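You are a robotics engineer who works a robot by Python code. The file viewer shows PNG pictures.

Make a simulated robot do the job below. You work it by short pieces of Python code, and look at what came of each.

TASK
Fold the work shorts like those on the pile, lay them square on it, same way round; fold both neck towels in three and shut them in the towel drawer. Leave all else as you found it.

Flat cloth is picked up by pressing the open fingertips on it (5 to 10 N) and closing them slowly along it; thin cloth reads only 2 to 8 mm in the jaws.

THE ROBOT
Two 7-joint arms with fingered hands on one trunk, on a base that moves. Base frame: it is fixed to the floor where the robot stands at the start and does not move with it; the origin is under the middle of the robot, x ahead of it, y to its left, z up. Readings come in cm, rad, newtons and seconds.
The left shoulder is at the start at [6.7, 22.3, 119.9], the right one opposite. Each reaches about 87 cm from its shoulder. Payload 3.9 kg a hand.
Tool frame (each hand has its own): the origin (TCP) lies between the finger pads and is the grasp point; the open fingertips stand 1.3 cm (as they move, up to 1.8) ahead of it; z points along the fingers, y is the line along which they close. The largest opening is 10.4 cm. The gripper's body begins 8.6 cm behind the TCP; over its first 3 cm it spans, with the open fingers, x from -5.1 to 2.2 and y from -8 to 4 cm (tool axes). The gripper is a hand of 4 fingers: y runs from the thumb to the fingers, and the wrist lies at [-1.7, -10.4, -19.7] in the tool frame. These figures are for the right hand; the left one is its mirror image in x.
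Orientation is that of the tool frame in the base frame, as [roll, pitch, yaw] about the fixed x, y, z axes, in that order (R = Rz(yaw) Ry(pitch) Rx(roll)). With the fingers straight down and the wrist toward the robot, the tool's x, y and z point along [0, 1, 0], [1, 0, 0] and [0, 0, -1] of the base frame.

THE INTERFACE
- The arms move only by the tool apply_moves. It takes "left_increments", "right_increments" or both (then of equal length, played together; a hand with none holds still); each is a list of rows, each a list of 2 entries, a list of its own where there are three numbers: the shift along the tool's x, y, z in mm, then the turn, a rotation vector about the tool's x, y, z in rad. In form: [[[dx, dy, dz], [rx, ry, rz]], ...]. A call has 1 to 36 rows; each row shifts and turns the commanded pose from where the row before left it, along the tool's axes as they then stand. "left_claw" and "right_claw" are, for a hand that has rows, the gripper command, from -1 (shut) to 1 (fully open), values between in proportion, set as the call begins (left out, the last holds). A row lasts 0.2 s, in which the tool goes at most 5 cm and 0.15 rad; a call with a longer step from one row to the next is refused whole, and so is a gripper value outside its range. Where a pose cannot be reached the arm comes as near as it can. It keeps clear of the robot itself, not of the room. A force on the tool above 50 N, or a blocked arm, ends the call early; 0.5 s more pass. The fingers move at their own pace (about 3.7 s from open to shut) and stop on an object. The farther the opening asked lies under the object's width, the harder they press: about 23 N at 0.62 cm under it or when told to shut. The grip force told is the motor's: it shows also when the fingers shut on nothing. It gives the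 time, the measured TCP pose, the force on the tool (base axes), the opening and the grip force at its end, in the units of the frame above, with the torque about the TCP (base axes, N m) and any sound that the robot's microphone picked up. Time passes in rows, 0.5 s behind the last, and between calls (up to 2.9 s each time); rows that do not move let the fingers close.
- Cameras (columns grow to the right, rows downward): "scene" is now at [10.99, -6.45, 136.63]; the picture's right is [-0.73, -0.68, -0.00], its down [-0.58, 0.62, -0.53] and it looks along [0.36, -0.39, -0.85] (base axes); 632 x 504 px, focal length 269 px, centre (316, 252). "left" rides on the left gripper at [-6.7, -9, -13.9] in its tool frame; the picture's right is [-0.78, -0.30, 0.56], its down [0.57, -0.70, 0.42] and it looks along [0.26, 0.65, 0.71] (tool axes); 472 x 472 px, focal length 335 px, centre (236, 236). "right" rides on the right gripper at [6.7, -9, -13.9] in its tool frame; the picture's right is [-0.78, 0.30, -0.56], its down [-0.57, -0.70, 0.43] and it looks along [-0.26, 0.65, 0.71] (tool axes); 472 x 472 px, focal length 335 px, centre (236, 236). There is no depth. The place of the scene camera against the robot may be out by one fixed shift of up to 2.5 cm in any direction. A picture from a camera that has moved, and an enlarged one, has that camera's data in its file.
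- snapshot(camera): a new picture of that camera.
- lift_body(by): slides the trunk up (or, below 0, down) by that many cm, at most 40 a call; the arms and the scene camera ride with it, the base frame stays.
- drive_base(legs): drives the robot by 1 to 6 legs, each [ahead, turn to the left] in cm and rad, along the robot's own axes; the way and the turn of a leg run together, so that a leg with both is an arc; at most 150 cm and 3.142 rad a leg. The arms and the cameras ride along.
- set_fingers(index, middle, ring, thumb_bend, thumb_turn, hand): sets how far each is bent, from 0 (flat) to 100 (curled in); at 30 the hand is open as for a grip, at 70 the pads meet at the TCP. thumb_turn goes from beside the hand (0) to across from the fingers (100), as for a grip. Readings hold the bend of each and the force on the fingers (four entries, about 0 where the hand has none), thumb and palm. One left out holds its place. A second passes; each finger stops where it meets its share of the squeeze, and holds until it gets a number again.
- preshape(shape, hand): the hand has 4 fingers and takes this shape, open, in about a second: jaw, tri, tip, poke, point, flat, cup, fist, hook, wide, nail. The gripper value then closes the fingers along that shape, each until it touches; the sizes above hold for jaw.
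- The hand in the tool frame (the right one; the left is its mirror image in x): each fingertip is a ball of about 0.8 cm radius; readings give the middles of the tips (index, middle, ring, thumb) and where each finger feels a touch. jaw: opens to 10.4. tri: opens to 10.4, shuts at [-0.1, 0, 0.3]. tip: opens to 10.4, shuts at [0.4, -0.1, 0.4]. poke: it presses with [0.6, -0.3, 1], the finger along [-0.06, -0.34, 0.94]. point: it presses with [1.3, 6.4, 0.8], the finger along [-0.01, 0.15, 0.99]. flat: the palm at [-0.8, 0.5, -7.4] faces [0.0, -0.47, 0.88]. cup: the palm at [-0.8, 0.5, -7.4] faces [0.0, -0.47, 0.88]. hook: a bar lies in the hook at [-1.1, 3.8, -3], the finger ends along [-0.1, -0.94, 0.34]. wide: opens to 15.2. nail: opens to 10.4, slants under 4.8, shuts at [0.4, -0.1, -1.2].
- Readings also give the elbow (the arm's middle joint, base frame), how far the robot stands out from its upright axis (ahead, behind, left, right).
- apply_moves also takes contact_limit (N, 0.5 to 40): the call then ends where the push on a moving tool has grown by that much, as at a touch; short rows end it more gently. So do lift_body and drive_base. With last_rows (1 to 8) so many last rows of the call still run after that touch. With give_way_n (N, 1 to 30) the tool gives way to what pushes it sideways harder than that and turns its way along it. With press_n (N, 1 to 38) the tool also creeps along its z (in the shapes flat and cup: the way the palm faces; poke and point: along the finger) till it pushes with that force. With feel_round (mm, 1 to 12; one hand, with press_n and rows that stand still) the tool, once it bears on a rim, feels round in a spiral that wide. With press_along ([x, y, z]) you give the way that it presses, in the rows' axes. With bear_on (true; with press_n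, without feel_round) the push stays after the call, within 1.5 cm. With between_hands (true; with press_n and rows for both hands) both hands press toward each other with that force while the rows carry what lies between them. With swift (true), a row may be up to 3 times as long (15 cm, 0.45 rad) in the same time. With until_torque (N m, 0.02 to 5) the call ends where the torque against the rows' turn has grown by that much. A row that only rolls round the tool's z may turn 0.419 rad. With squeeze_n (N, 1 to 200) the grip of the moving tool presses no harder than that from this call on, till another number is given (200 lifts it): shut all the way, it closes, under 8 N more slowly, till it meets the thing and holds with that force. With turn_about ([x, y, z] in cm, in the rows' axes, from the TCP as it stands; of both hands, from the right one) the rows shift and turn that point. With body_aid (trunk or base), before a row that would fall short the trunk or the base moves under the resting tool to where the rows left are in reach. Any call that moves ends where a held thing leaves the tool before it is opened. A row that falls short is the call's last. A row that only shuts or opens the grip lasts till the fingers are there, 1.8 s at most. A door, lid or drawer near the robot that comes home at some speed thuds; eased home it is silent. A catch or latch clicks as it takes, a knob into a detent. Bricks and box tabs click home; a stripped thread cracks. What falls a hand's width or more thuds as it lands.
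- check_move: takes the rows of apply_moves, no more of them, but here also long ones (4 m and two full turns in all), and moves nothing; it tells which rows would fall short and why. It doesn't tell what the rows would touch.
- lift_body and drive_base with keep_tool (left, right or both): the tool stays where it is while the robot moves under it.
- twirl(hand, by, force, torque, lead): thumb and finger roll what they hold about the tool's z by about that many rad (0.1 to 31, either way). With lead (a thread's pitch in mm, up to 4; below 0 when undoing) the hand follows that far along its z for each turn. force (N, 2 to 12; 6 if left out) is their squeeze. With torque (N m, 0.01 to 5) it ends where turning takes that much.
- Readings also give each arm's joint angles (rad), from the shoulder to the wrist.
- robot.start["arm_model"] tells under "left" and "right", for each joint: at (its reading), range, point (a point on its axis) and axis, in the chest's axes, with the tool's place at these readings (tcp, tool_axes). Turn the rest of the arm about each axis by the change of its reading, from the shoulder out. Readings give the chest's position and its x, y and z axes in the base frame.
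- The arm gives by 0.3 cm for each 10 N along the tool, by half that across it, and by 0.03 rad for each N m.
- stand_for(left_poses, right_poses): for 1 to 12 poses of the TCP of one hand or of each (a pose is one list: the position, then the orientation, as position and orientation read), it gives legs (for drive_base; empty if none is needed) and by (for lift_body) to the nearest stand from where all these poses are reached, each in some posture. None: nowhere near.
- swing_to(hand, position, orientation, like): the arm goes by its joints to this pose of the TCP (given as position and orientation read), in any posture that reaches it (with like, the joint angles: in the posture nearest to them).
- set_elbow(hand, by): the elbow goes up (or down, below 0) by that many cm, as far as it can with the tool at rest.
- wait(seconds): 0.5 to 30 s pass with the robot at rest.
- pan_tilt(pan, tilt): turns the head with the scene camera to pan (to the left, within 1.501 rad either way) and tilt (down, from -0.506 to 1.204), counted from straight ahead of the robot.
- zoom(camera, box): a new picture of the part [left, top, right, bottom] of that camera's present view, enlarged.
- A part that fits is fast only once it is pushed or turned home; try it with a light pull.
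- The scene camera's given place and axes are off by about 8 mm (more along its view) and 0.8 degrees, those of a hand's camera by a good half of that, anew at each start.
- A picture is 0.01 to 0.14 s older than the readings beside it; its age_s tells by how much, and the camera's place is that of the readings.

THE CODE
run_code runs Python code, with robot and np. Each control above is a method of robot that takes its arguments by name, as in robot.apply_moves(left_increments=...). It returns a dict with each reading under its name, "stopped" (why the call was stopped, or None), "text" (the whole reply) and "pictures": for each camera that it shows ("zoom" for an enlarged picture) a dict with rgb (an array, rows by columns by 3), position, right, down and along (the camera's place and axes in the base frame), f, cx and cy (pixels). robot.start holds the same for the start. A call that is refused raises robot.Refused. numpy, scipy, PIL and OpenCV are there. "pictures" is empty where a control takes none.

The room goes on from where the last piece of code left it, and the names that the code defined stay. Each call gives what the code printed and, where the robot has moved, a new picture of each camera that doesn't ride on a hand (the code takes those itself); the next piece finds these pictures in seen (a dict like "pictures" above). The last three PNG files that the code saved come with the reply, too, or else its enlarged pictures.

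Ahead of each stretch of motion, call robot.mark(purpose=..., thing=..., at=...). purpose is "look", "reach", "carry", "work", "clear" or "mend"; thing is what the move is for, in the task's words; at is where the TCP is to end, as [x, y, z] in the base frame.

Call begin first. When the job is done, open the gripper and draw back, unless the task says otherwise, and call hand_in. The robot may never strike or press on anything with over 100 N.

Request:
begin()

```text
The code runs in /workdir/runs/start0.
clock: 0.0
left_position: [36.54, -5.42, 84.0]
left_orientation: [-3.141, -0.005, 1.566]
left_wrist_force: [0.0, 0.0, 0.0]
left_moment: [0.0, 0.0, 0.0]
left_grip_width: 10.36
left_grip_force: 0.0
left_shape: jaw
left_bend: [30.0, 30.0, 30.0, 30.0, 98.0]
left_finger forces: [0.1, 0.0, 0.0, 0.0, 0.1, 0.1]
left_fingertips: [[-1.22, 5.93, 0.32], [1.11, 5.97, 0.47], [3.54, 5.97, 0.0], [0.0, -5.96, 0.15]]
left_joint angles: [-0.148, -0.002, -1.07, 2.021, -0.654, -1.55, 0.867]
left_elbow: [4.21, 19.59, 91.01]
right_position: [34.0, -38.67, 87.43]
right_orientation: [3.141, -0.007, 1.571]
right_wrist_force: [0.0, 0.0, 0.0]
right_moment: [0.0, 0.0, 0.0]
right_grip_width: 10.36
right_grip_force: 0.0
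right_shape: jaw
right_bend: [30.0, 30.0, 30.0, 30.0, 98.0]
right_finger forces: [0.0, 0.0, 0.0, 0.0, 0.0, 0.0]
right_fingertips: [[1.19, 5.91, 0.26], [-1.12, 5.95, 0.39], [-3.52, 5.89, 0.0], [0.02, -5.99, 0.12]]
right_joint angles: [-0.946, 0.962, 0.304, 2.515, 0.639, -0.848, 0.466]
right_elbow: [-11.09, -44.21, 111.5]
trunk travel left (down, up): [-65.1, 28.9]
robot x, y, heading: [-0.23, -0.16, 0.001]
stands out: [44.0, 24.0, 29.0, 52.0]
chest position: [-0.0, -0.03, 119.83]
chest axes: [[1.0, 0.0, -0.0001], [0.0, 1.0, 0.0001], [0.0001, -0.0001, 1.0]]
head pan, tilt: [-0.82, 1.012]
at 0 s; pictures: scene
```

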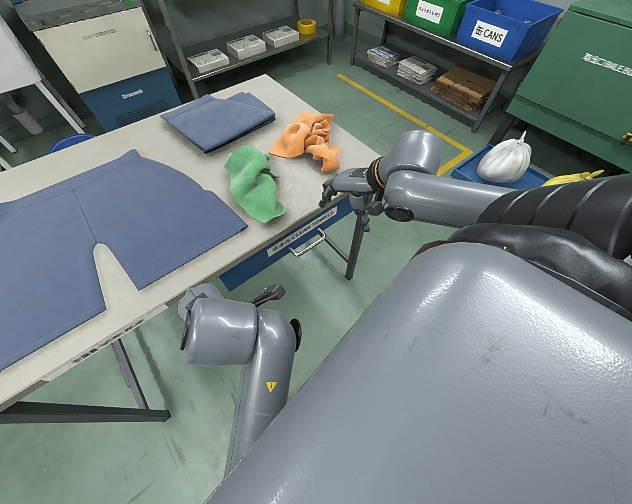

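```python
from PIL import Image
import json
print(robot.start.keys())
for k,v in robot.start.items():
    if k not in ('pictures','text'): print(k, v)
p=robot.start['pictures']['scene']
print({k:v for k,v in p.items() if k!='rgb'})
z=robot.zoom(camera='scene', box=[140,70,360,245])
z=robot.zoom(camera='scene', box=[200,170,380,313])
z=robot.zoom(camera='scene', box=[0,130,290,400])
```

```text
dict_keys(['stopped', 'text', 'clock', 'left_position', 'left_orientation', 'left_wrist_force', 'left_moment', 'left_grip_width', 'left_grip_force', 'left_shape', 'left_bend', 'left_finger forces', 'left_fingertips', 'left_joint angles', 'left_elbow', 'right_position', 'right_orientation', 'right_wrist_force', 'right_moment', 'right_grip_width', 'right_grip_force', 'right_shape', 'right_bend', 'right_finger forces', 'right_fingertips', 'right_joint angles', 'right_elbow', 'trunk travel left (down, up)', 'robot x, y, heading', 'stands out', 'chest position', 'chest axes', 'head pan, tilt', 'pictures', 'arm_model'])
stopped None
clock 0.0
left_position [36.54, -5.42, 84.0]
left_orientation [-3.141, -0.005, 1.566]
left_wrist_force [0.0, 0.0, 0.0]
left_moment [0.0, 0.0, 0.0]
left_grip_width 10.36
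left_grip_force 0.0
left_shape jaw
left_bend [30.0, 30.0, 30.0, 30.0, 98.0]
left_finger forces [0.1, 0.0, 0.0, 0.0, 0.1, 0.1]
left_fingertips [[-1.22, 5.93, 0.32], [1.11, 5.97, 0.47], [3.54, 5.97, 0.0], [0.0, -5.96, 0.15]]
left_joint angles [-0.148, -0.002, -1.07, 2.021, -0.654, -1.55, 0.867]
left_elbow [4.21, 19.59, 91.01]
right_position [34.0, -38.67, 87.43]
right_orientation [3.141, -0.007, 1.571]
right_wrist_force [0.0, 0.0, 0.0]
right_moment [0.0, 0.0, 0.0]
right_grip_width 10.36
right_grip_force 0.0
right_shape jaw
right_bend [30.0, 30.0, 30.0, 30.0, 98.0]
right_finger forces [0.0, 0.0, 0.0, 0.0, 0.0, 0.0]
right_fingertips [[1.19, 5.91, 0.26], [-1.12, 5.95, 0.39], [-3.52, 5.89, 0.0], [0.02, -5.99, 0.12]]
right_joint angles [-0.946, 0.962, 0.304, 2.515, 0.639, -0.848, 0.466]
right_elbow [-11.09, -44.21, 111.5]
trunk travel left (down, up) [-65.1, 28.9]
robot x, y, heading [-0.23, -0.16, 0.001]
stands out [44.0, 24.0, 29.0, 52.0]
chest position [-0.0, -0.03, 119.83]
chest axes [[1.0, 0.0, -0.0001], [0.0, 1.0, 0.0001], [0.0001, -0.0001, 1.0]]
head pan, tilt [-0.82, 1.012]
arm_model {'left': {'at': [-0.14818, -0.00227, -1.06901, 2.02022, -0.6538, -1.54985, 0.86778], 'range': [[-1.15192, 2.96706], [-0.40143, 2.56563], [-2.56563, 2.56563], [0.03491, 2.51327], [-2.86234, 2.86234], [-2.00713, 2.00713], [-3.00197, 3.00197]], 'point': [[6.99, 15.37, 0.0], [6.69, 22.32, 0.03], [5.47, 22.27, -8.56], [4.15, 19.61, -28.81], [10.16, 10.11, -27.53], [26.08, -3.73, -16.14], [29.39, -3.73, -20.53]], 'axis': [[0.0, -0.9554, -0.2954], [0.9891, 0.0436, -0.141], [0.1409, 0.0056, 0.99], [-0.846, -0.5187, 0.1233], [-0.5244, 0.7676, -0.3686], [-0.6128, -0.6407, -0.4625], [-0.602, -0.0005, 0.7985]], 'slides': [False, False, False, False, False, False, False], 'tcp': [36.52, -5.37, -35.8], 'tool_axes':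 [[0.0057, 1.0, 0.0049], [1.0, -0.0057, 0.0003], [0.0003, 0.0049, -1.0]]}, 'right': {'at': [-0.94562, 0.96185, 0.30369, 2.51484, 0.63809, -0.84753, 0.46635], 'range': [[-1.15192, 2.96706], [-0.40143, 2.56563], [-2.56563, 2.56563], [0.03491, 2.51327], [-2.86234, 2.86234], [-2.00713, 2.00713], [-3.00197, 3.00197]], 'point': [[6.99, -15.34, 0.01], [5.33, -22.04, 0.82], [-0.22, -28.31, -1.43], [-11.06, -44.22, -8.36], [-0.29, -42.81, -11.52], [23.54, -40.48, -12.73], [26.85, -40.44, -17.12]], 'axis': [[0.0, -0.9553, 0.2957], [-0.5853, 0.2397, 0.7746], [-0.6396, -0.7236, -0.2593], [0.3005, -0.546, 0.7821], [0.933, 0.3384, -0.1224], [0.3592, -0.8951, 0.2642], [0.6025, 0.0062, -0.7981]], 'slides': [False, False, False, False, False, False, False], 'tcp': [34.0, -38.65, -32.36], 'tool_axes': [[-0.0003, 1.0, 0.0075], [1.0, 0.0003, 0.0008], [0.0008, 0.0075, -1.0]]}}
{'position': array([ 10.99,  -6.45, 136.63]), 'right': array([-7.319e-01, -6.814e-01, -1.000e-04]), 'down': array([-0.5776,  0.6205, -0.5304]), 'along': array([ 0.3614, -0.3882, -0.8478]), 'f': 269.2, 'cx': 316.0, 'cy': 252.0, 'age_s': 0.029}
at 0 s; pictures: 002_zoom.png, 003_zoom.png, 004_zoom.png
```

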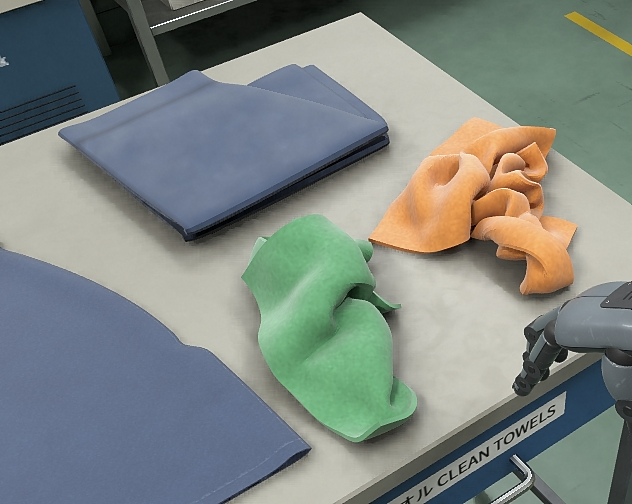

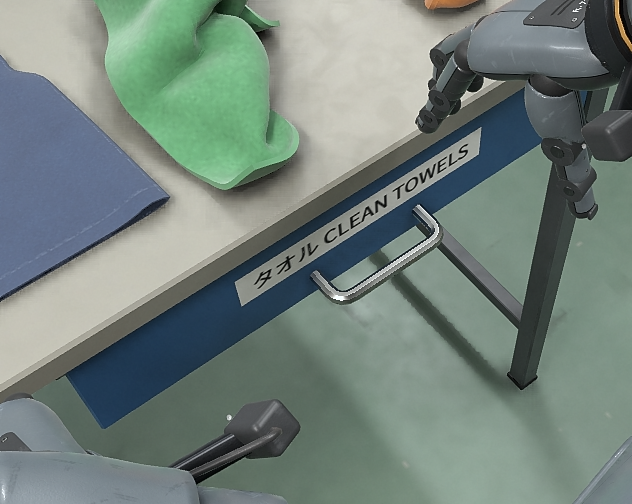

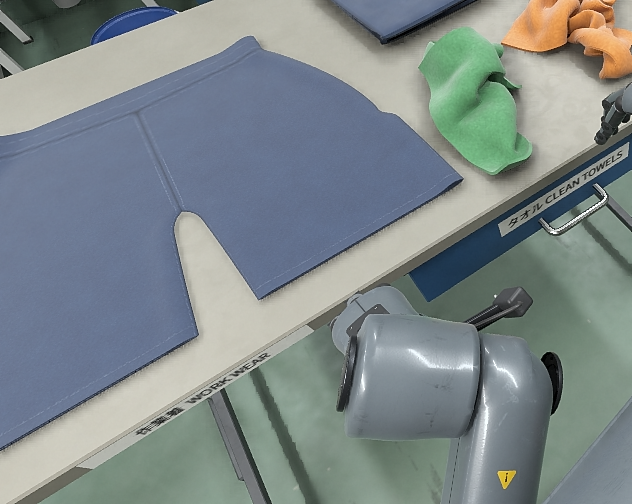

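```python
import cv2, pickle
from scipy.spatial.transform import Rotation as Rot
np.set_printoptions(precision=3, suppress=True, linewidth=160)
PICS={}
PICS['s0']=robot.start['pictures']['scene']
def ray(p,u,v):
    d=np.array(p['along'])+np.array(p['right'])*(u-p['cx'])/p['f']+np.array(p['down'])*(v-p['cy'])/p['f']
    return np.array(p['position'],float), d/np.linalg.norm(d)
def onz(p,u,v,z):
    o,d=ray(p,u,v); return o+d*(z-o[2])/d[2]
def proj(p,X):
    X=np.array(X,float)-np.array(p['position']); w=X@np.array(p['along'])
    return np.stack([p['cx']+p['f']*(X@np.array(p['right']))/w, p['cy']+p['f']*(X@np.array(p['down']))/w],-1)
def tri(obs):
    A=np.zeros((3,3));b=np.zeros(3)
    for p,u,v in obs:
        o,d=ray(p,u,v);M=np.eye(3)-np.outer(d,d);A+=M;b+=M@o
    X=np.linalg.solve(A,b)
    return X,[np.linalg.norm(np.cross(X-ray(p,u,v)[0],ray(p,u,v)[1])) for p,u,v in obs]
def save(p,name,scale=1):
    im=Image.fromarray(np.asarray(p['rgb'] if isinstance(p,dict) else p).astype(np.uint8))
    if scale!=1: im=im.resize((int(im.width*scale),int(im.height*scale)),Image.LANCZOS)
    im.save(name)
robot.mark(purpose='look',thing='work shorts and the pile',at=[36.5,-5.4,84])
r=robot.pan_tilt(pan=0.0,tilt=0.85)
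print(r['text'])
print(r['pictures'].keys())
PICS['s1']=robot.snapshot(camera='scene')['pictures']['scene']
print({k:v for k,v in PICS['s1'].items() if k!='rgb'})
```

```text
clock: 1.6
left_position: [36.54, -5.42, 84.0]
left_orientation: [-3.141, -0.005, 1.566]
left_wrist_force: [0.0, 0.0, 0.1]
left_moment: [0.01, 0.0, 0.0]
left_grip_width: 10.36
left_grip_force: 0.1
left_shape: jaw
left_bend: [30.0, 30.0, 30.0, 30.0, 98.0]
left_finger forces: [0.0, 0.0, 0.0, 0.1, 0.1, 0.1]
left_fingertips: [[-1.22, 5.93, 0.32], [1.11, 5.97, 0.47], [3.54, 5.97, 0.0], [0.0, -5.96, 0.15]]
left_joint angles: [-0.148, -0.002, -1.07, 2.021, -0.654, -1.55, 0.867]
left_elbow: [4.21, 19.59, 91.01]
right_position: [34.0, -38.68, 87.43]
right_orientation: [3.141, -0.007, 1.571]
right_wrist_force: [0.0, 0.0, 0.1]
right_moment: [-0.01, 0.01, 0.0]
right_grip_width: 10.36
right_grip_force: 0.2
right_shape: jaw
right_bend: [30.0, 30.0, 30.0, 30.0, 98.0]
right_finger forces: [0.0, 0.1, 0.1, 0.0, 0.0, 0.0]
right_fingertips: [[1.19, 5.91, 0.26], [-1.12, 5.95, 0.39], [-3.52, 5.89, 0.0], [0.02, -5.99, 0.12]]
right_joint angles: [-0.946, 0.962, 0.304, 2.515, 0.639, -0.848, 0.466]
right_elbow: [-11.09, -44.21, 111.5]
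trunk travel left (down, up): [-65.1, 28.9]
robot x, y, heading: [-0.23, -0.16, 0.001]
stands out: [44.0, 24.0, 29.0, 52.0]
chest position: [-0.01, -0.03, 119.83]
chest axes: [[1.0, 0.0, 0.0], [0.0, 1.0, 0.0002], [0.0, -0.0002, 1.0]]
head pan, tilt: [0.0, 0.852]
dict_keys([])
{'position': array([ 15.16,  -0.03, 138.15]), 'right': array([-0.001, -1.   , -0.   ]), 'down': array([-0.752,  0.001, -0.659]), 'along': array([ 0.659, -0.   , -0.752]), 'f': 269.2, 'cx': 316.0, 'cy': 252.0, 'age_s': 0.017}
at 2 s; pictures: scene
```

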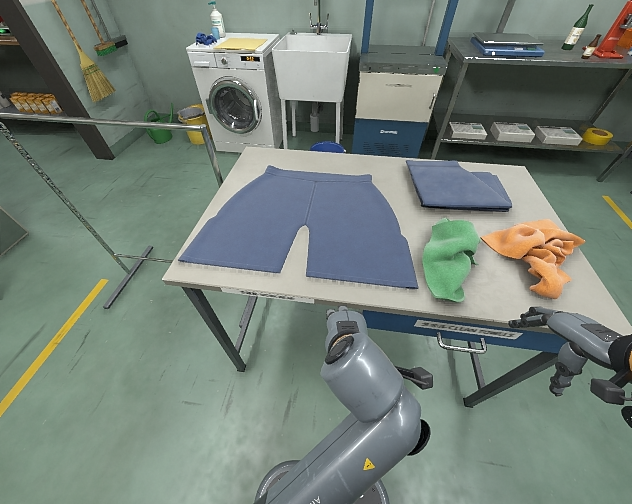

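```python
PICS['z_pile1']=robot.zoom(camera='scene', box=[395,135,525,235])['pictures']['zoom']
PICS['z_shorts1']=robot.zoom(camera='scene', box=[155,125,435,325])['pictures']['zoom']
PICS['z_tow1']=robot.zoom(camera='scene', box=[410,200,600,350])['pictures']['zoom']
print({k:v for k,v in PICS['z_pile1'].items() if k!='rgb'})
```

```text
{'position': array([ 15.16,  -0.03, 138.15]), 'right': array([-0.001, -1.   , -0.   ]), 'down': array([-0.752,  0.001, -0.659]), 'along': array([ 0.659, -0.   , -0.752]), 'f': 1309.0, 'cx': -384.1, 'cy': 577.7, 'age_s': 0.017}
at 2 s; pictures: 008_zoom.png, 009_zoom.png, 010_zoom.png
```

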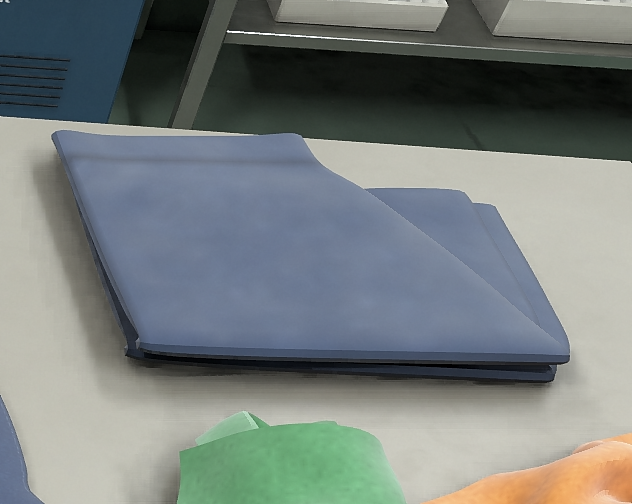

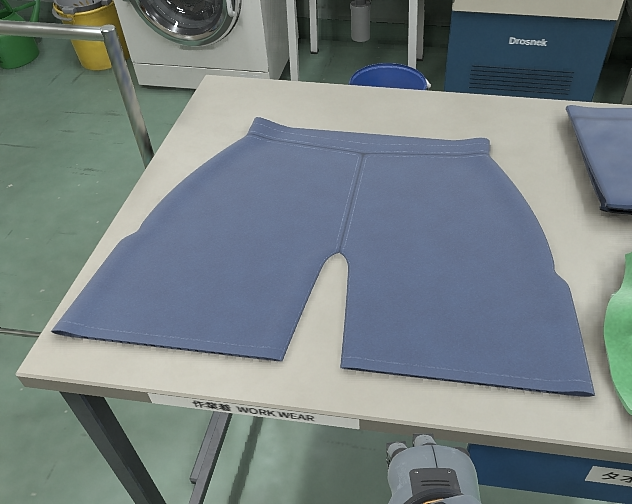

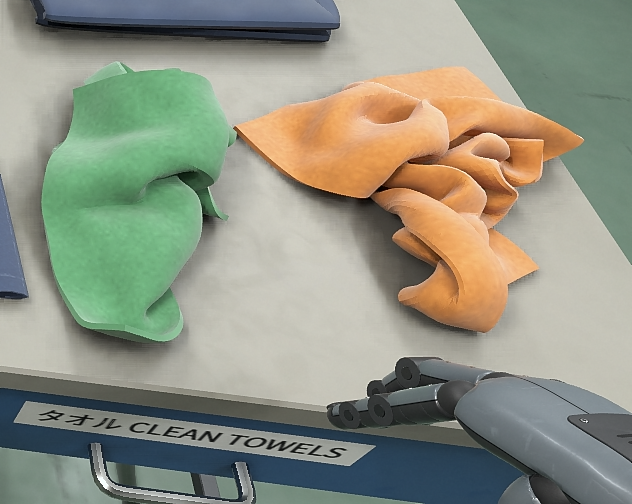

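```python
PICS['l0']=robot.snapshot(camera='left')['pictures']['left']
PICS['r0']=robot.snapshot(camera='right')['pictures']['right']
save(PICS['l0'],'l0.png',1.5);save(PICS['r0'],'r0.png',1.5)
for k in ('l0','r0'): print({kk:v for kk,v in PICS[k].items() if kk!='rgb'})
save(PICS['s1'],'s1.png',2)
```

```text
{'position': array([ 27.49, -12.24,  97.87]), 'right': array([-0.301, -0.771, -0.561]), 'down': array([-0.699,  0.579, -0.421]), 'along': array([ 0.649,  0.266, -0.713]), 'f': 334.7, 'cx': 236.0, 'cy': 236.0, 'age_s': 0.025}
{'position': array([ 25.1 , -32.12, 101.33]), 'right': array([ 0.297, -0.78 ,  0.551]), 'down': array([-0.701, -0.57 , -0.429]), 'along': array([ 0.649, -0.259, -0.716]), 'f': 334.7, 'cx': 236.0, 'cy': 236.0, 'age_s': 0.036}
at 2 s; pictures: l0.png, r0.png, s1.png
```

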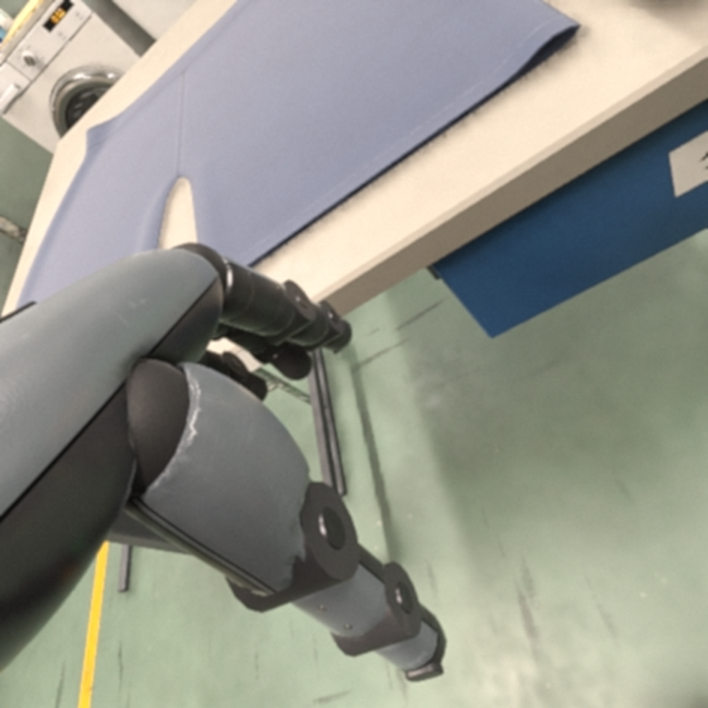

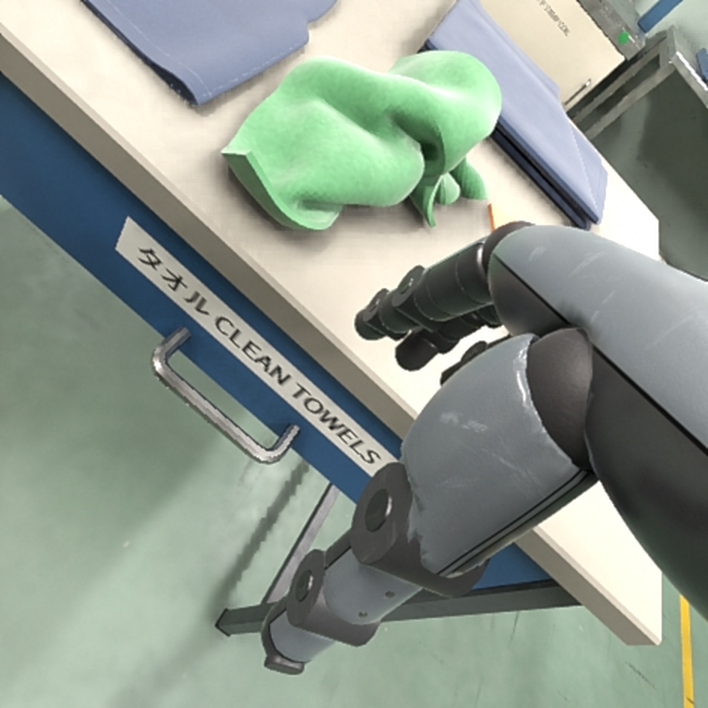

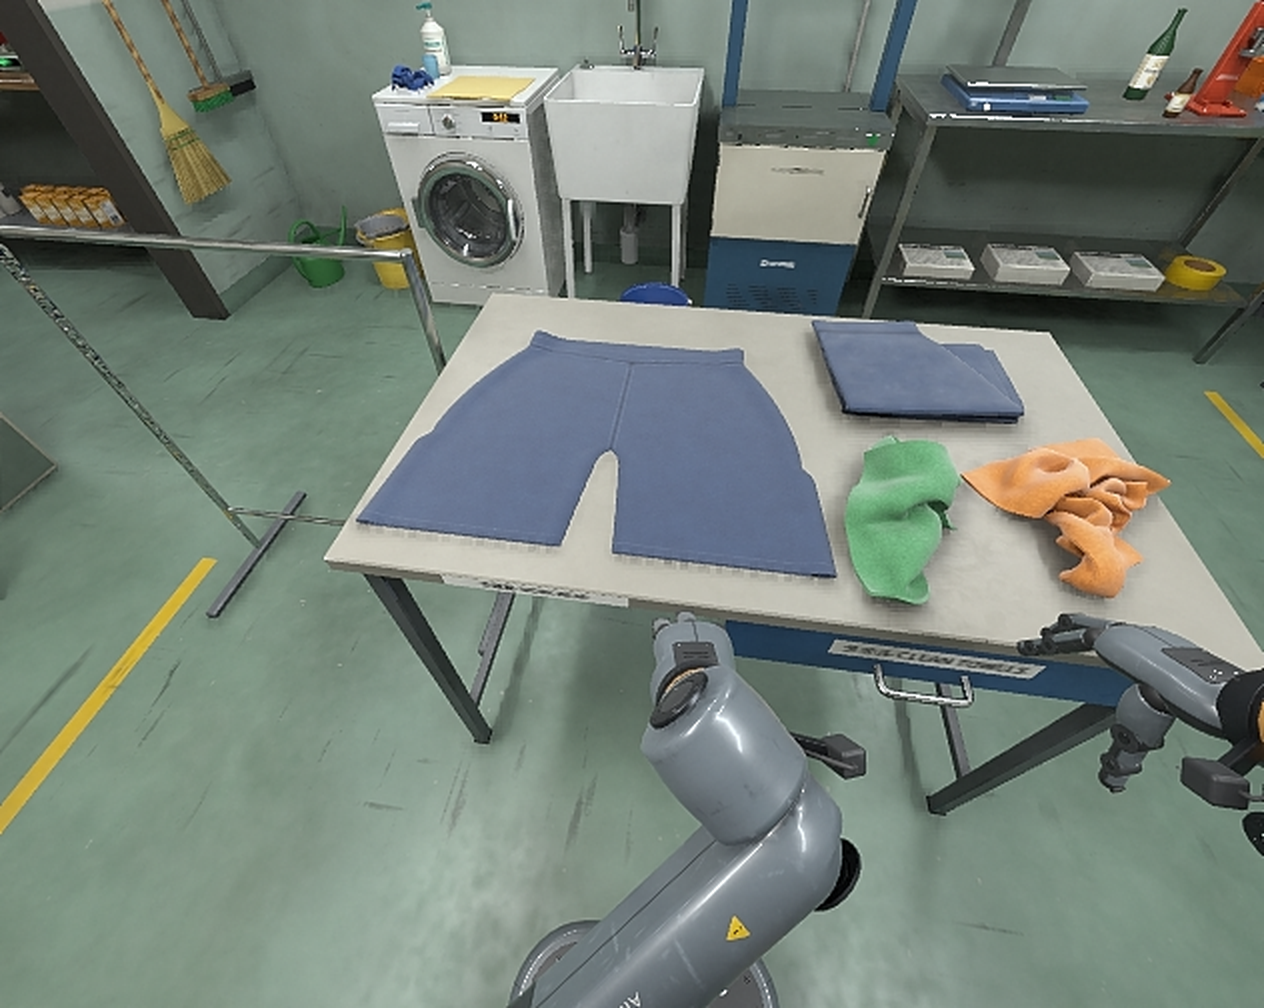

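```python
s0,s1,l0,r0=[PICS[k] for k in ('s0','s1','l0','r0')]
def Z(b,u,v):  # zoom pixel -> base px
    return b[0]+u*(b[2]-b[0])/632, b[1]+v*(b[2]-b[0])/632
zs=PICS['z_shorts1'];zt=PICS['z_tow1']
print('hem corner',tri([(zs,594,394),(l0,580/1.5,27/1.5),(r0,198/1.5,103/1.5),(s0,247.5,226)]))
print('hem corner hands only',tri([(l0,580/1.5,27/1.5),(r0,198/1.5,103/1.5)]))
print('label TL',tri([(zt,26,401),(l0,669/1.5,152/1.5),(r0,129/1.5,216/1.5)]))
print('label TL hands',tri([(l0,669/1.5,152/1.5),(r0,129/1.5,216/1.5)]))
print('label BL',tri([(zt,13,423),(l0,675/1.5,197/1.5),(r0,116/1.5,250/1.5)]))
print('crotch',tri([(zs,339,253),(l0,182/1.5,177/1.5),(s0,99,243)]))
print('handle L base',tri([(zt,95,446),(r0,186/1.5,332/1.5)]))
print('handle R base',tri([(zt,240,465),(r0,295/1.5,430/1.5)]))
print('handle L corner',tri([(zt,103,483),(r0,158/1.5,360/1.5)]))
print('handle R corner',tri([(zt,247,499),(r0,272/1.5,458/1.5)]))
print('table R corner',tri([(r0,661/1.5,628/1.5),(s0,*Z([200,170,380,313],600,60))]))
print('green tip',tri([(zt,82,325),(r0,222/1.5,152/1.5)]))
```

```text
hem corner (array([ 52.436, -24.737,  81.202]), [np.float64(0.97827967656559), np.float64(1.2714058042961487), np.float64(0.6879686898947234), np.float64(0.8351502266490343)])
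hem corner hands only (array([ 52.492, -23.946,  80.523]), [np.float64(0.3940766935790176), np.float64(0.394076693579016)])
label TL (array([ 46.843, -24.705,  75.319]), [np.float64(1.1428153976824469), np.float64(1.015198310209187), np.float64(0.20001766273619015)])
label TL hands (array([ 47.429, -24.234,  74.249]), [np.float64(0.28389362944009416), np.float64(0.28389362944009844)])
label BL (array([ 46.749, -24.65 ,  71.852]), [np.float64(1.131762139805078), np.float64(1.0350246696887329), np.float64(0.13275597631455488)])
crotch (array([77.528,  3.519, 79.519]), [np.float64(0.21011589915027887), np.float64(0.5779170861807331), np.float64(0.3718193936797799)])
handle L base (array([ 44.647, -31.336,  72.29 ]), [np.float64(0.3877641143691869), np.float64(0.38776411436919095)])
handle R base (array([ 42.216, -40.659,  73.917]), [np.float64(0.6111214324188119), np.float64(0.6111214324188112)])
handle L corner (array([ 41.651, -31.001,  72.509]), [np.float64(0.3678672132797621), np.float64(0.367867213279761)])
handle R corner (array([ 39.421, -39.858,  74.471]), [np.float64(0.6172289291787931), np.float64(0.6172289291788018)])
table R corner (array([ 32.671, -48.937,  91.48 ]), [np.float64(0.35174673490462366), np.float64(0.35174673490463343)])
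green tip (array([ 48.584, -27.671,  83.088]), [np.float64(0.6373732956317392), np.float64(0.6373732956317351)])
at 2 s; pictures: none, as the robot has not moved
```

```python
def Rm(rpy): return Rot.from_euler('xyz',rpy).as_matrix()
def tips(r,h):
    return np.array(r[h+'_position'])+np.array(r[h+'_fingertips'])@Rm(r[h+'_orientation']).T
ST=r
def mark(p,pts,name,scale=1.5,rad=None,col=(255,0,0)):
    im=cv2.resize(np.ascontiguousarray(p['rgb']).astype(np.uint8),None,fx=scale,fy=scale,interpolation=cv2.INTER_CUBIC)
    for X in pts:
        u,v=proj(p,X)*scale
        rr=3
        if rad: rr=int(rad*p['f']/((np.array(X)-p['position'])@p['along'])*scale)
        cv2.circle(im,(int(round(u)),int(round(v))),rr,col,1)
    Image.fromarray(im).save(name)
za=robot.zoom(camera='scene', box=[495,295,632,404])['pictures']['zoom']
zb=robot.zoom(camera='scene', box=[310,290,445,398])['pictures']['zoom']
mark(za,tips(ST,'right'),'a.png',rad=0.8)
mark(zb,list(tips(ST,'left'))+[l0['position']],'b.png',rad=0.8)
mark(r0,tips(ST,'right'),'c.png',rad=0.8)
```

```text
at 2 s; pictures: a.png, b.png, c.png
```

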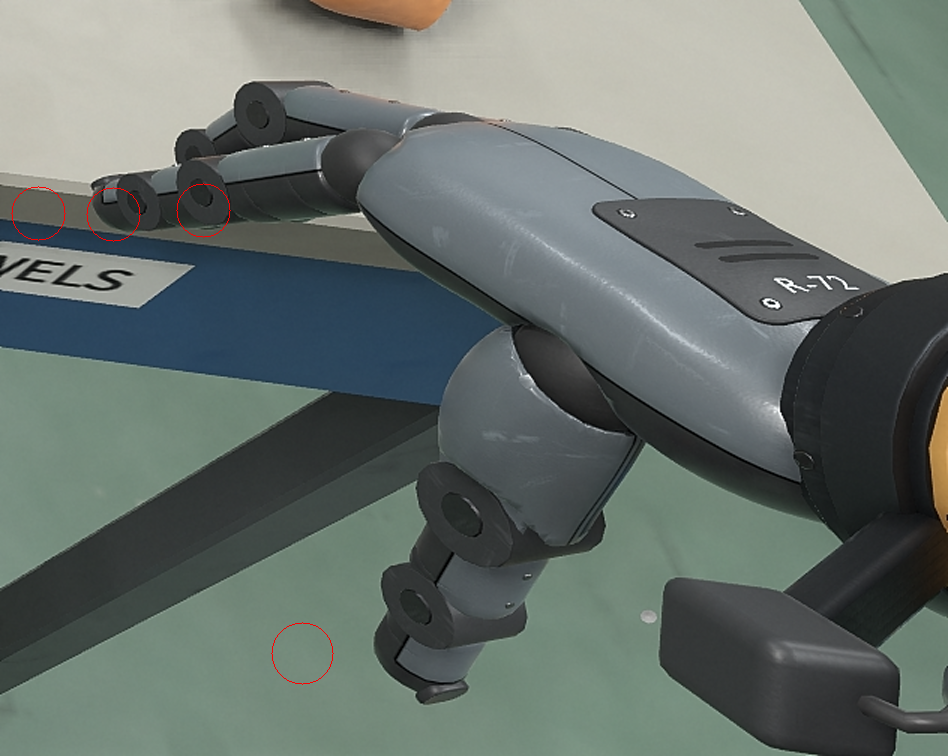

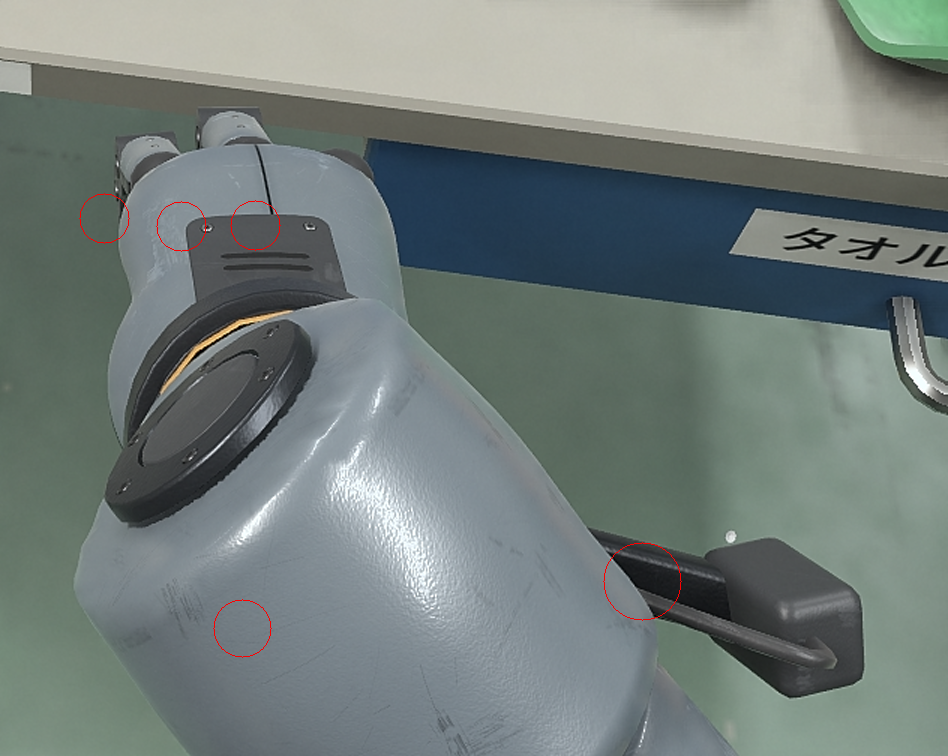

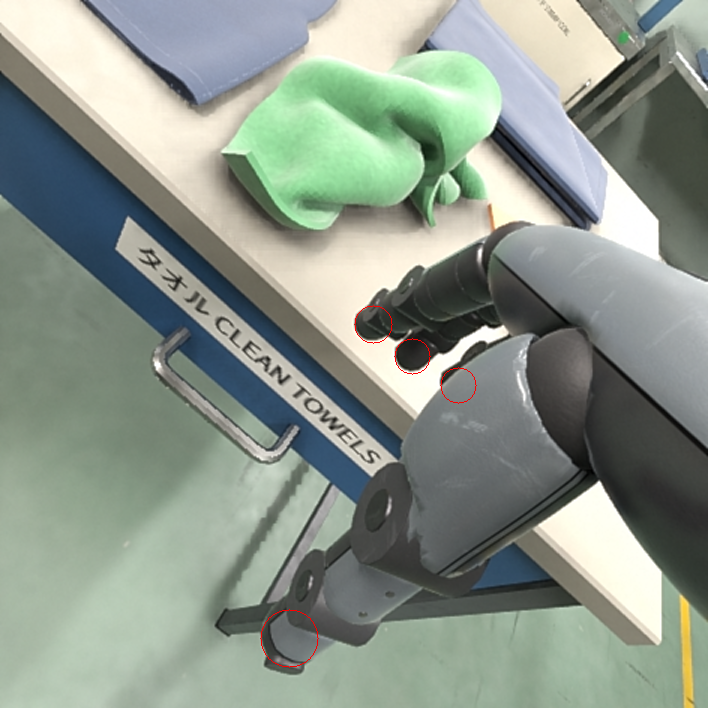

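```python
PICS['zl1']=robot.zoom(camera='left', box=[272,0,472,200])['pictures']['zoom']
PICS['zr1']=robot.zoom(camera='right', box=[50,20,290,260])['pictures']['zoom']
PICS['zs2']=robot.zoom(camera='scene', box=[350,260,530,404])['pictures']['zoom']
for k in ('zl1','zr1','zs2'): print(PICS[k]['rgb'].shape); save(PICS[k],k+'.png',2)
```

```text
(472, 472, 3)
(472, 472, 3)
(504, 632, 3)
at 2 s; pictures: zl1.png, zr1.png, zs2.png
```

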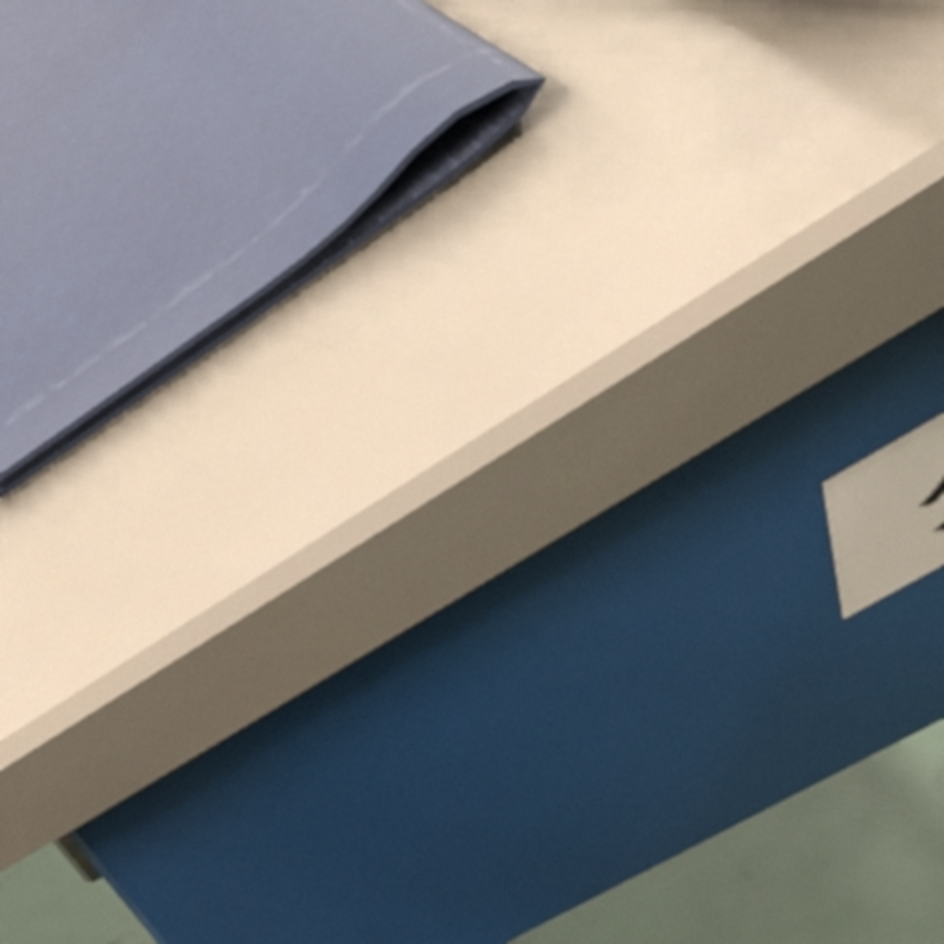

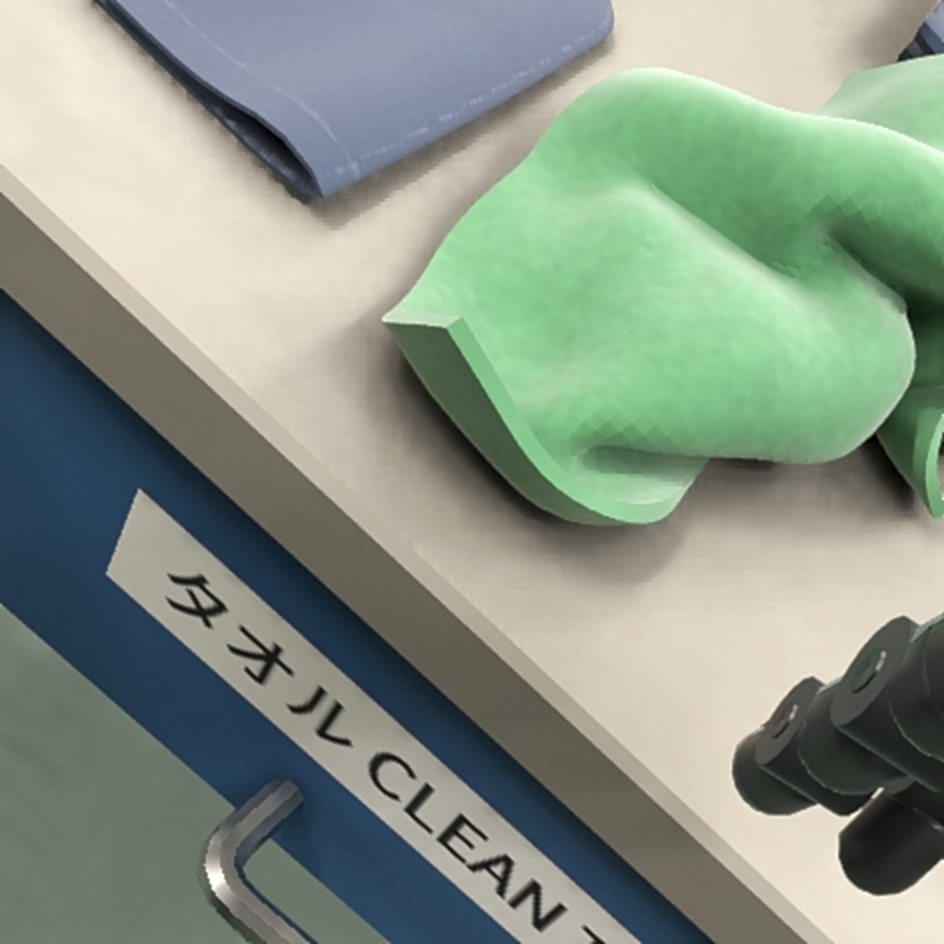

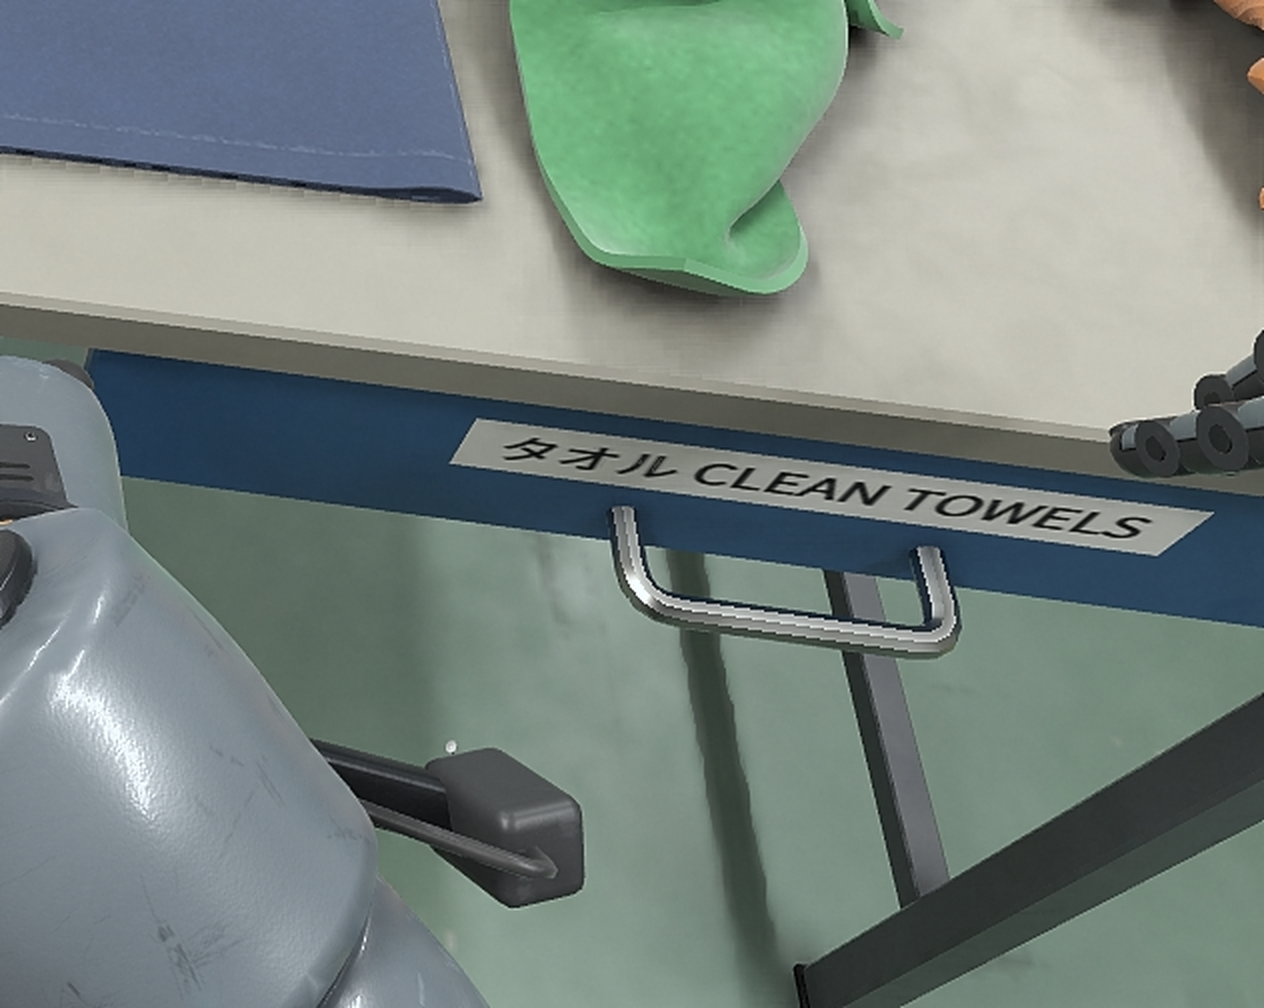

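```python
from scipy.optimize import least_squares
zs2,zl1,zr1=PICS['zs2'],PICS['zl1'],PICS['zr1']
b=[200,170,380,313]
def corr(p,kind,par):
    R=np.stack([p['right'],p['down'],p['along']],1).astype(float)
    u_,_,vt=np.linalg.svd(R);R=u_@vt
    q=dict(p)
    if kind=='s': sh,t,w=par[0:3],par[3:6],par[6:9]
    elif kind=='l': sh,t,w=np.zeros(3),par[9:12],par[12:15]
    else: sh,t,w=np.zeros(3),par[15:18],par[18:21]
    q['position']=np.array(p['position'])+sh+R@t
    R2=R@Rot.from_rotvec(w).as_matrix()
    q['right'],q['down'],q['along']=R2.T
    return q
OBS={
'hem':[(zs2,'s',241,98.5,.4),(zl1,'l',272,39.5,.5),(zr1,'r',162,97.5,.5),(s0,'s',*Z(b,170,198),.4)],
'TL':[(zs2,'s',238.5,209,.3),(zl1,'l',411,242,.4),(zr1,'r',69.5,244,.4),(s0,'s',*Z(b,235,282),.4)],
'BL':[(zs2,'s',225,231.5,.3),(zl1,'l',421.5,309.5,.4),(zr1,'r',53,286.5,.4),(s0,'s',*Z(b,241,306),.4)],
'TR':[(zs2,'s',607,256.5,.3),(s0,'s',*Z(b,481,128),.4)],
'BR':[(zs2,'s',579,277.5,.3),(s0,'s',*Z(b,478,154),.4)],
'hL':[(zs2,'s',311,256,.6),(zr1,'r',144,395,1),(s0,'s',*Z(b,316,275),.7)],
'hR':[(zs2,'s',463,276,.6),(r0,'r',295/1.5,430/1.5,1.2),(s0,'s',*Z(b,418,210),.7)],
'dLL':[(l0,'l',492/1.5,337/1.5,.7),(s0,'s',*Z(b,104,429),.4)],
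'foot':[(r0,'r',226/1.5,622/1.5,3),(s1,'s',468,402.5,1.5),(s0,'s',*Z(b,522,380),1.5)],
'crotch':[(zs,'s',339,253,.7),(l0,'l',182/1.5,177/1.5,1.2),(s0,'s',99,243,.8)],
'wbL':[(zs,'s',256,118,.7),(l0,'l',88/1.5,129/1.5,1.2)],
'hemRi':[(zs,'s',342,368,.6),(s0,'s',*Z([0,130,290,400],259,298),3)],
'tFR':[(s1,'s',525,166,.7),(s0,'s',*Z([140,70,360,245],360,13),.4),(r0,'r',659/1.5,219/1.5,1.5)],
'pileNR':[(PICS['z_pile1'],'s',568,357,.7),(s0,'s',*Z([140,70,360,245],388,127),.7),(r0,'r',598/1.5,224/1.5,2)],
'gtip':[(zs2,'s',343,130,1),(zr1,'r',230,159,1)],
}
del OBS['hemRi']
tr=tips(ST,'right');tl=tips(ST,'left')
KN=[(tr[0],za,'s',118/1.5,203/1.5,1.5),(tr[3],za,'s',405/1.5,655/1.5,1.5),
    (tr[0],r0,'r',373/1.5,323/1.5,1.5),(tr[1],r0,'r',413/1.5,353/1.5,1.5),(tr[3],r0,'r',290/1.5,637/1.5,2),
    (tl[3],l0,'l',418/1.5,645/1.5,3)]
names=list(OBS)
X0=np.array([tri([(p,u,v) for p,k,u,v,s in OBS[n]])[0] for n in names])
def basef(k): return 269.2 if k=='s' else 334.7
def res(x):
    par=x[:21];X=x[21:].reshape(-1,3);o=[]
    for n,Xi in zip(names,X):
        for p,k,u,v,s in OBS[n]:
            o+=list((proj(corr(p,k,par),Xi)-[u,v])*basef(k)/p['f']/s)
    for Xi,p,k,u,v,s in KN: o+=list((proj(corr(p,k,par),Xi)-[u,v])*basef(k)/p['f']/s)
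    o+=list((proj(corr(za,'s',par),corr(r0,'r',par)['position'])-[648/1.5,617/1.5])*269/za['f']/2)
    o+=list((proj(corr(zb,'s',par),corr(l0,'l',par)['position'])-[731/1.5,537/1.5])*269/zb['f']/2)
    o+=list(par[0:3]/1.4)+list(par[3:6]/0.55)+list(par[6:9]/0.009)
    for a in (9,15): o+=list(par[a:a+3]/0.35)+list(par[a+3:a+6]/0.006)
    o.append(X[names.index('foot')][2]/1.5)
    zz=[X[names.index(n)][2] for n in ('TL','TR')];o.append((zz[0]-zz[1])/0.1)
    zz=[X[names.index(n)][2] for n in ('hL','hR')];o.append((zz[0]-zz[1])/0.1)
    o.append((X[names.index('crotch')][2]-X[names.index('tFR')][2]-0.6)/0.4)
    o.append((X[names.index('hem')][2]-X[names.index('tFR')][2]-0.8)/0.4)
    o.append((X[names.index('wbL')][2]-X[names.index('tFR')][2]-0.8)/0.4)
    return np.array(o)
sol=least_squares(res,np.r_[np.zeros(21),X0.ravel()],loss='soft_l1')
PAR=sol.x[:21];print(PAR.reshape(-1,3)); print(sol.cost,np.round(res(sol.x),1))
for n,Xi in zip(names,sol.x[21:].reshape(-1,3)): print(n,Xi)
```

```text
[[ 0.877  1.38  -1.212]
 [ 0.145  0.323  0.047]
 [ 0.     0.001  0.008]
 [-0.317 -0.557 -0.199]
 [-0.01   0.006 -0.01 ]
 [-0.141  0.088  0.155]
 [-0.001  0.006 -0.002]]
13.17626030971814 [-0.6  0.6 -0.  -0.2  0.   0.1 -0.1 -0.2 -0.3 -0.3  0.3 -0.1 -0.   0.  -0.4  0.4  0.1 -0.2 -0.1 -0.1 -0.   0.   0.5  0.4 -0.1  0.   0.1 -0.1  0.1 -0.2  0.
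  0.4  0.1 -0.  -0.   0.3 -0.5 -0.   0.2  0.5  0.1 -0.3 -0.4 -0.1 -0.   0.6 -0.  -1.1  0.3 -0.3 -0.2  0.5  0.  -0.3  0.9 -0.2 -0.6 -0.1 -0.   0.6  0.5 -0.6
  0.2  1.2 -0.6 -0.1  0.4 -0.1  0.2 -0.2  0.  -0.3  0.   0.5  0.3  0.1 -0.1  0.2  0.1 -0.   0.  -0.2  0.4 -0.1  0.1 -0.7 -0.3  0.4 -0.1  0.1  0.1 -0.2  0.2
  0.3  0.9  1.6  0.6  1.  -0.9  0.3  0.6  0.1  0.   0.1  0.9 -0.9 -1.6 -0.6 -1.6  1.  -1.7 -0.4  0.3  0.4 -0.2  1.1 -0.4  0.  -0.   0.1 -1.5  0.4  0.6]
hem [ 52.804 -24.15   80.548]
TL [ 47.58  -24.418  74.298]
BL [ 47.539 -24.413  70.784]
TR [ 43.723 -49.026  74.299]
BR [ 43.534 -48.67   71.279]
hL [ 46.501 -31.253  68.663]
hR [ 44.739 -42.082  68.656]
dLL [ 50.478 -11.048  65.049]
foot [ 44.086 -66.839   0.069]
crotch [76.933  4.143 79.569]
wbL [109.799  19.028  80.634]
tFR [109.601 -80.507  79.586]
pileNR [ 82.918 -61.509  81.457]
gtip [ 48.236 -28.74   83.722]
at 2 s; pictures: none, as the robot has not moved
```

```python
def C(p,k='s'): return corr(p,k,PAR)
TZ=79.3
def topview(p,name,x0=35,x1=125,y0=-90,y1=60,z=None,s=8,k='s',rot=0.0,org=(0,0),grid=10,pts=None):
    z=TZ if z is None else z
    ps=p if isinstance(p,list) else [p]
    H=int((x1-x0)*s);W=int((y1-y0)*s)
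    xs=x1-(np.arange(H)+.5)/s; ys=y1-(np.arange(W)+.5)/s
    A,B=np.meshgrid(xs,ys,indexing='ij')
    c,sn=np.cos(rot),np.sin(rot)
    P=np.stack([org[0]+c*A-sn*B,org[1]+sn*A+c*B,np.full_like(A,z)],-1)
    out=np.zeros((H,W,3),np.uint8)
    for pp in ps:
        q=C(pp,k); uv=proj(q,P).astype(np.float32)-0.5
        im=cv2.remap(np.ascontiguousarray(q['rgb']).astype(np.uint8),uv[...,0],uv[...,1],cv2.INTER_CUBIC)
        h,w=q['rgb'].shape[:2]
        m=(uv[...,0]>=0)&(uv[...,0]<=w-1)&(uv[...,1]>=0)&(uv[...,1]<=h-1)&((P-q['position'])@q['along']>0)
        out[m]=im[m]
    raw=out.copy()
    if grid:
        ov=out.copy()
        for x in range(int(np.ceil(x0/grid))*grid,int(x1)+1,grid):
            v=int((x1-x)*s); cv2.line(ov,(0,v),(W,v),(255,255,0),1); cv2.putText(out,str(x),(2,v-2),0,0.45,(255,0,0),1);cv2.putText(ov,str(x),(2,v-2),0,0.45,(255,0,0),1)
        for y in range(int(np.ceil(y0/grid))*grid,int(y1)+1,grid):
            u=int((y1-y)*s); cv2.line(ov,(u,0),(u,H),(255,255,0),1); cv2.putText(out,str(y),(u+2,12),0,0.45,(255,0,0),1);cv2.putText(ov,str(y),(u+2,12),0,0.45,(255,0,0),1)
        out=cv2.addWeighted(out,0.6,ov,0.4,0)
    if pts is not None:
        for a,b_ in pts: cv2.circle(out,(int((y1-b_)*s),int((x1-a)*s)),3,(255,0,0),-1)
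    if name: Image.fromarray(out).save(name)
    return raw
topview([s1,zs,zt,PICS['z_pile1'],zs2],'top.png')
for n,(p,u,v) in dict(NL=(zs,18,373),FL=(zs,204,75),FR=(s1,525,166),e1=(zs2,0,146),e2=(zs2,550,211)).items(): print(n,onz(C(p),u,v,TZ))
print('NR',onz(C(r0,'r'),661/1.5,628/1.5,TZ))
```

```text
NL [57.331 41.191 79.3  ]
FL [127.146  31.193  79.3  ]
FR [110.015 -81.057  79.3  ]
e1 [49.938 -7.019 79.3  ]
e2 [ 44.668 -42.875  79.3  ]
NR [ 41.192 -69.942  79.3  ]
at 2 s; pictures: top.png
```

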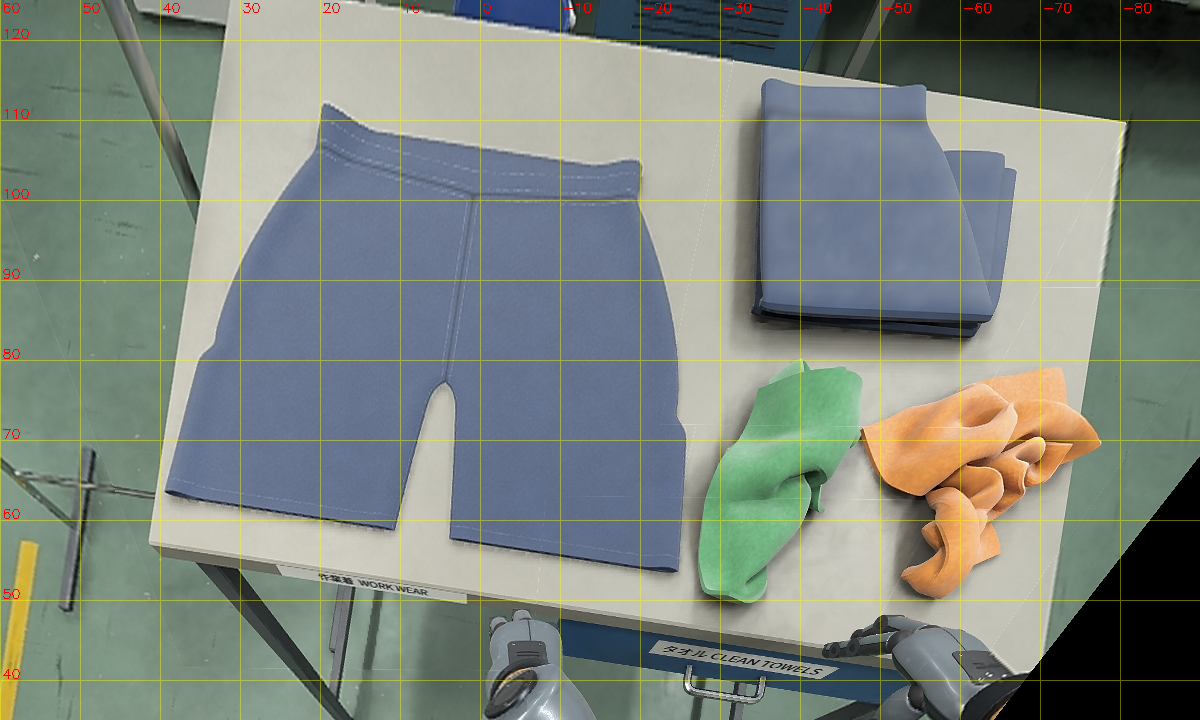

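```python
a=robot.zoom(camera='scene', box=[400,150,470,215])['pictures']['zoom']
b_=robot.zoom(camera='scene', box=[455,155,525,215])['pictures']['zoom']
c=robot.zoom(camera='right', box=[265,0,425,160])['pictures']['zoom']
def gam(p,g=0.6): return (255*(np.asarray(p['rgb'])/255.)**g).astype(np.uint8)
save(gam(a),'a.png',1.5);save(gam(b_),'b.png',1.5);save(gam(c,0.8),'c.png',2)
PICS['zpa'],PICS['zpb'],PICS['zpc']=a,b_,c
```

```text
at 2 s; pictures: a.png, b.png, c.png
```

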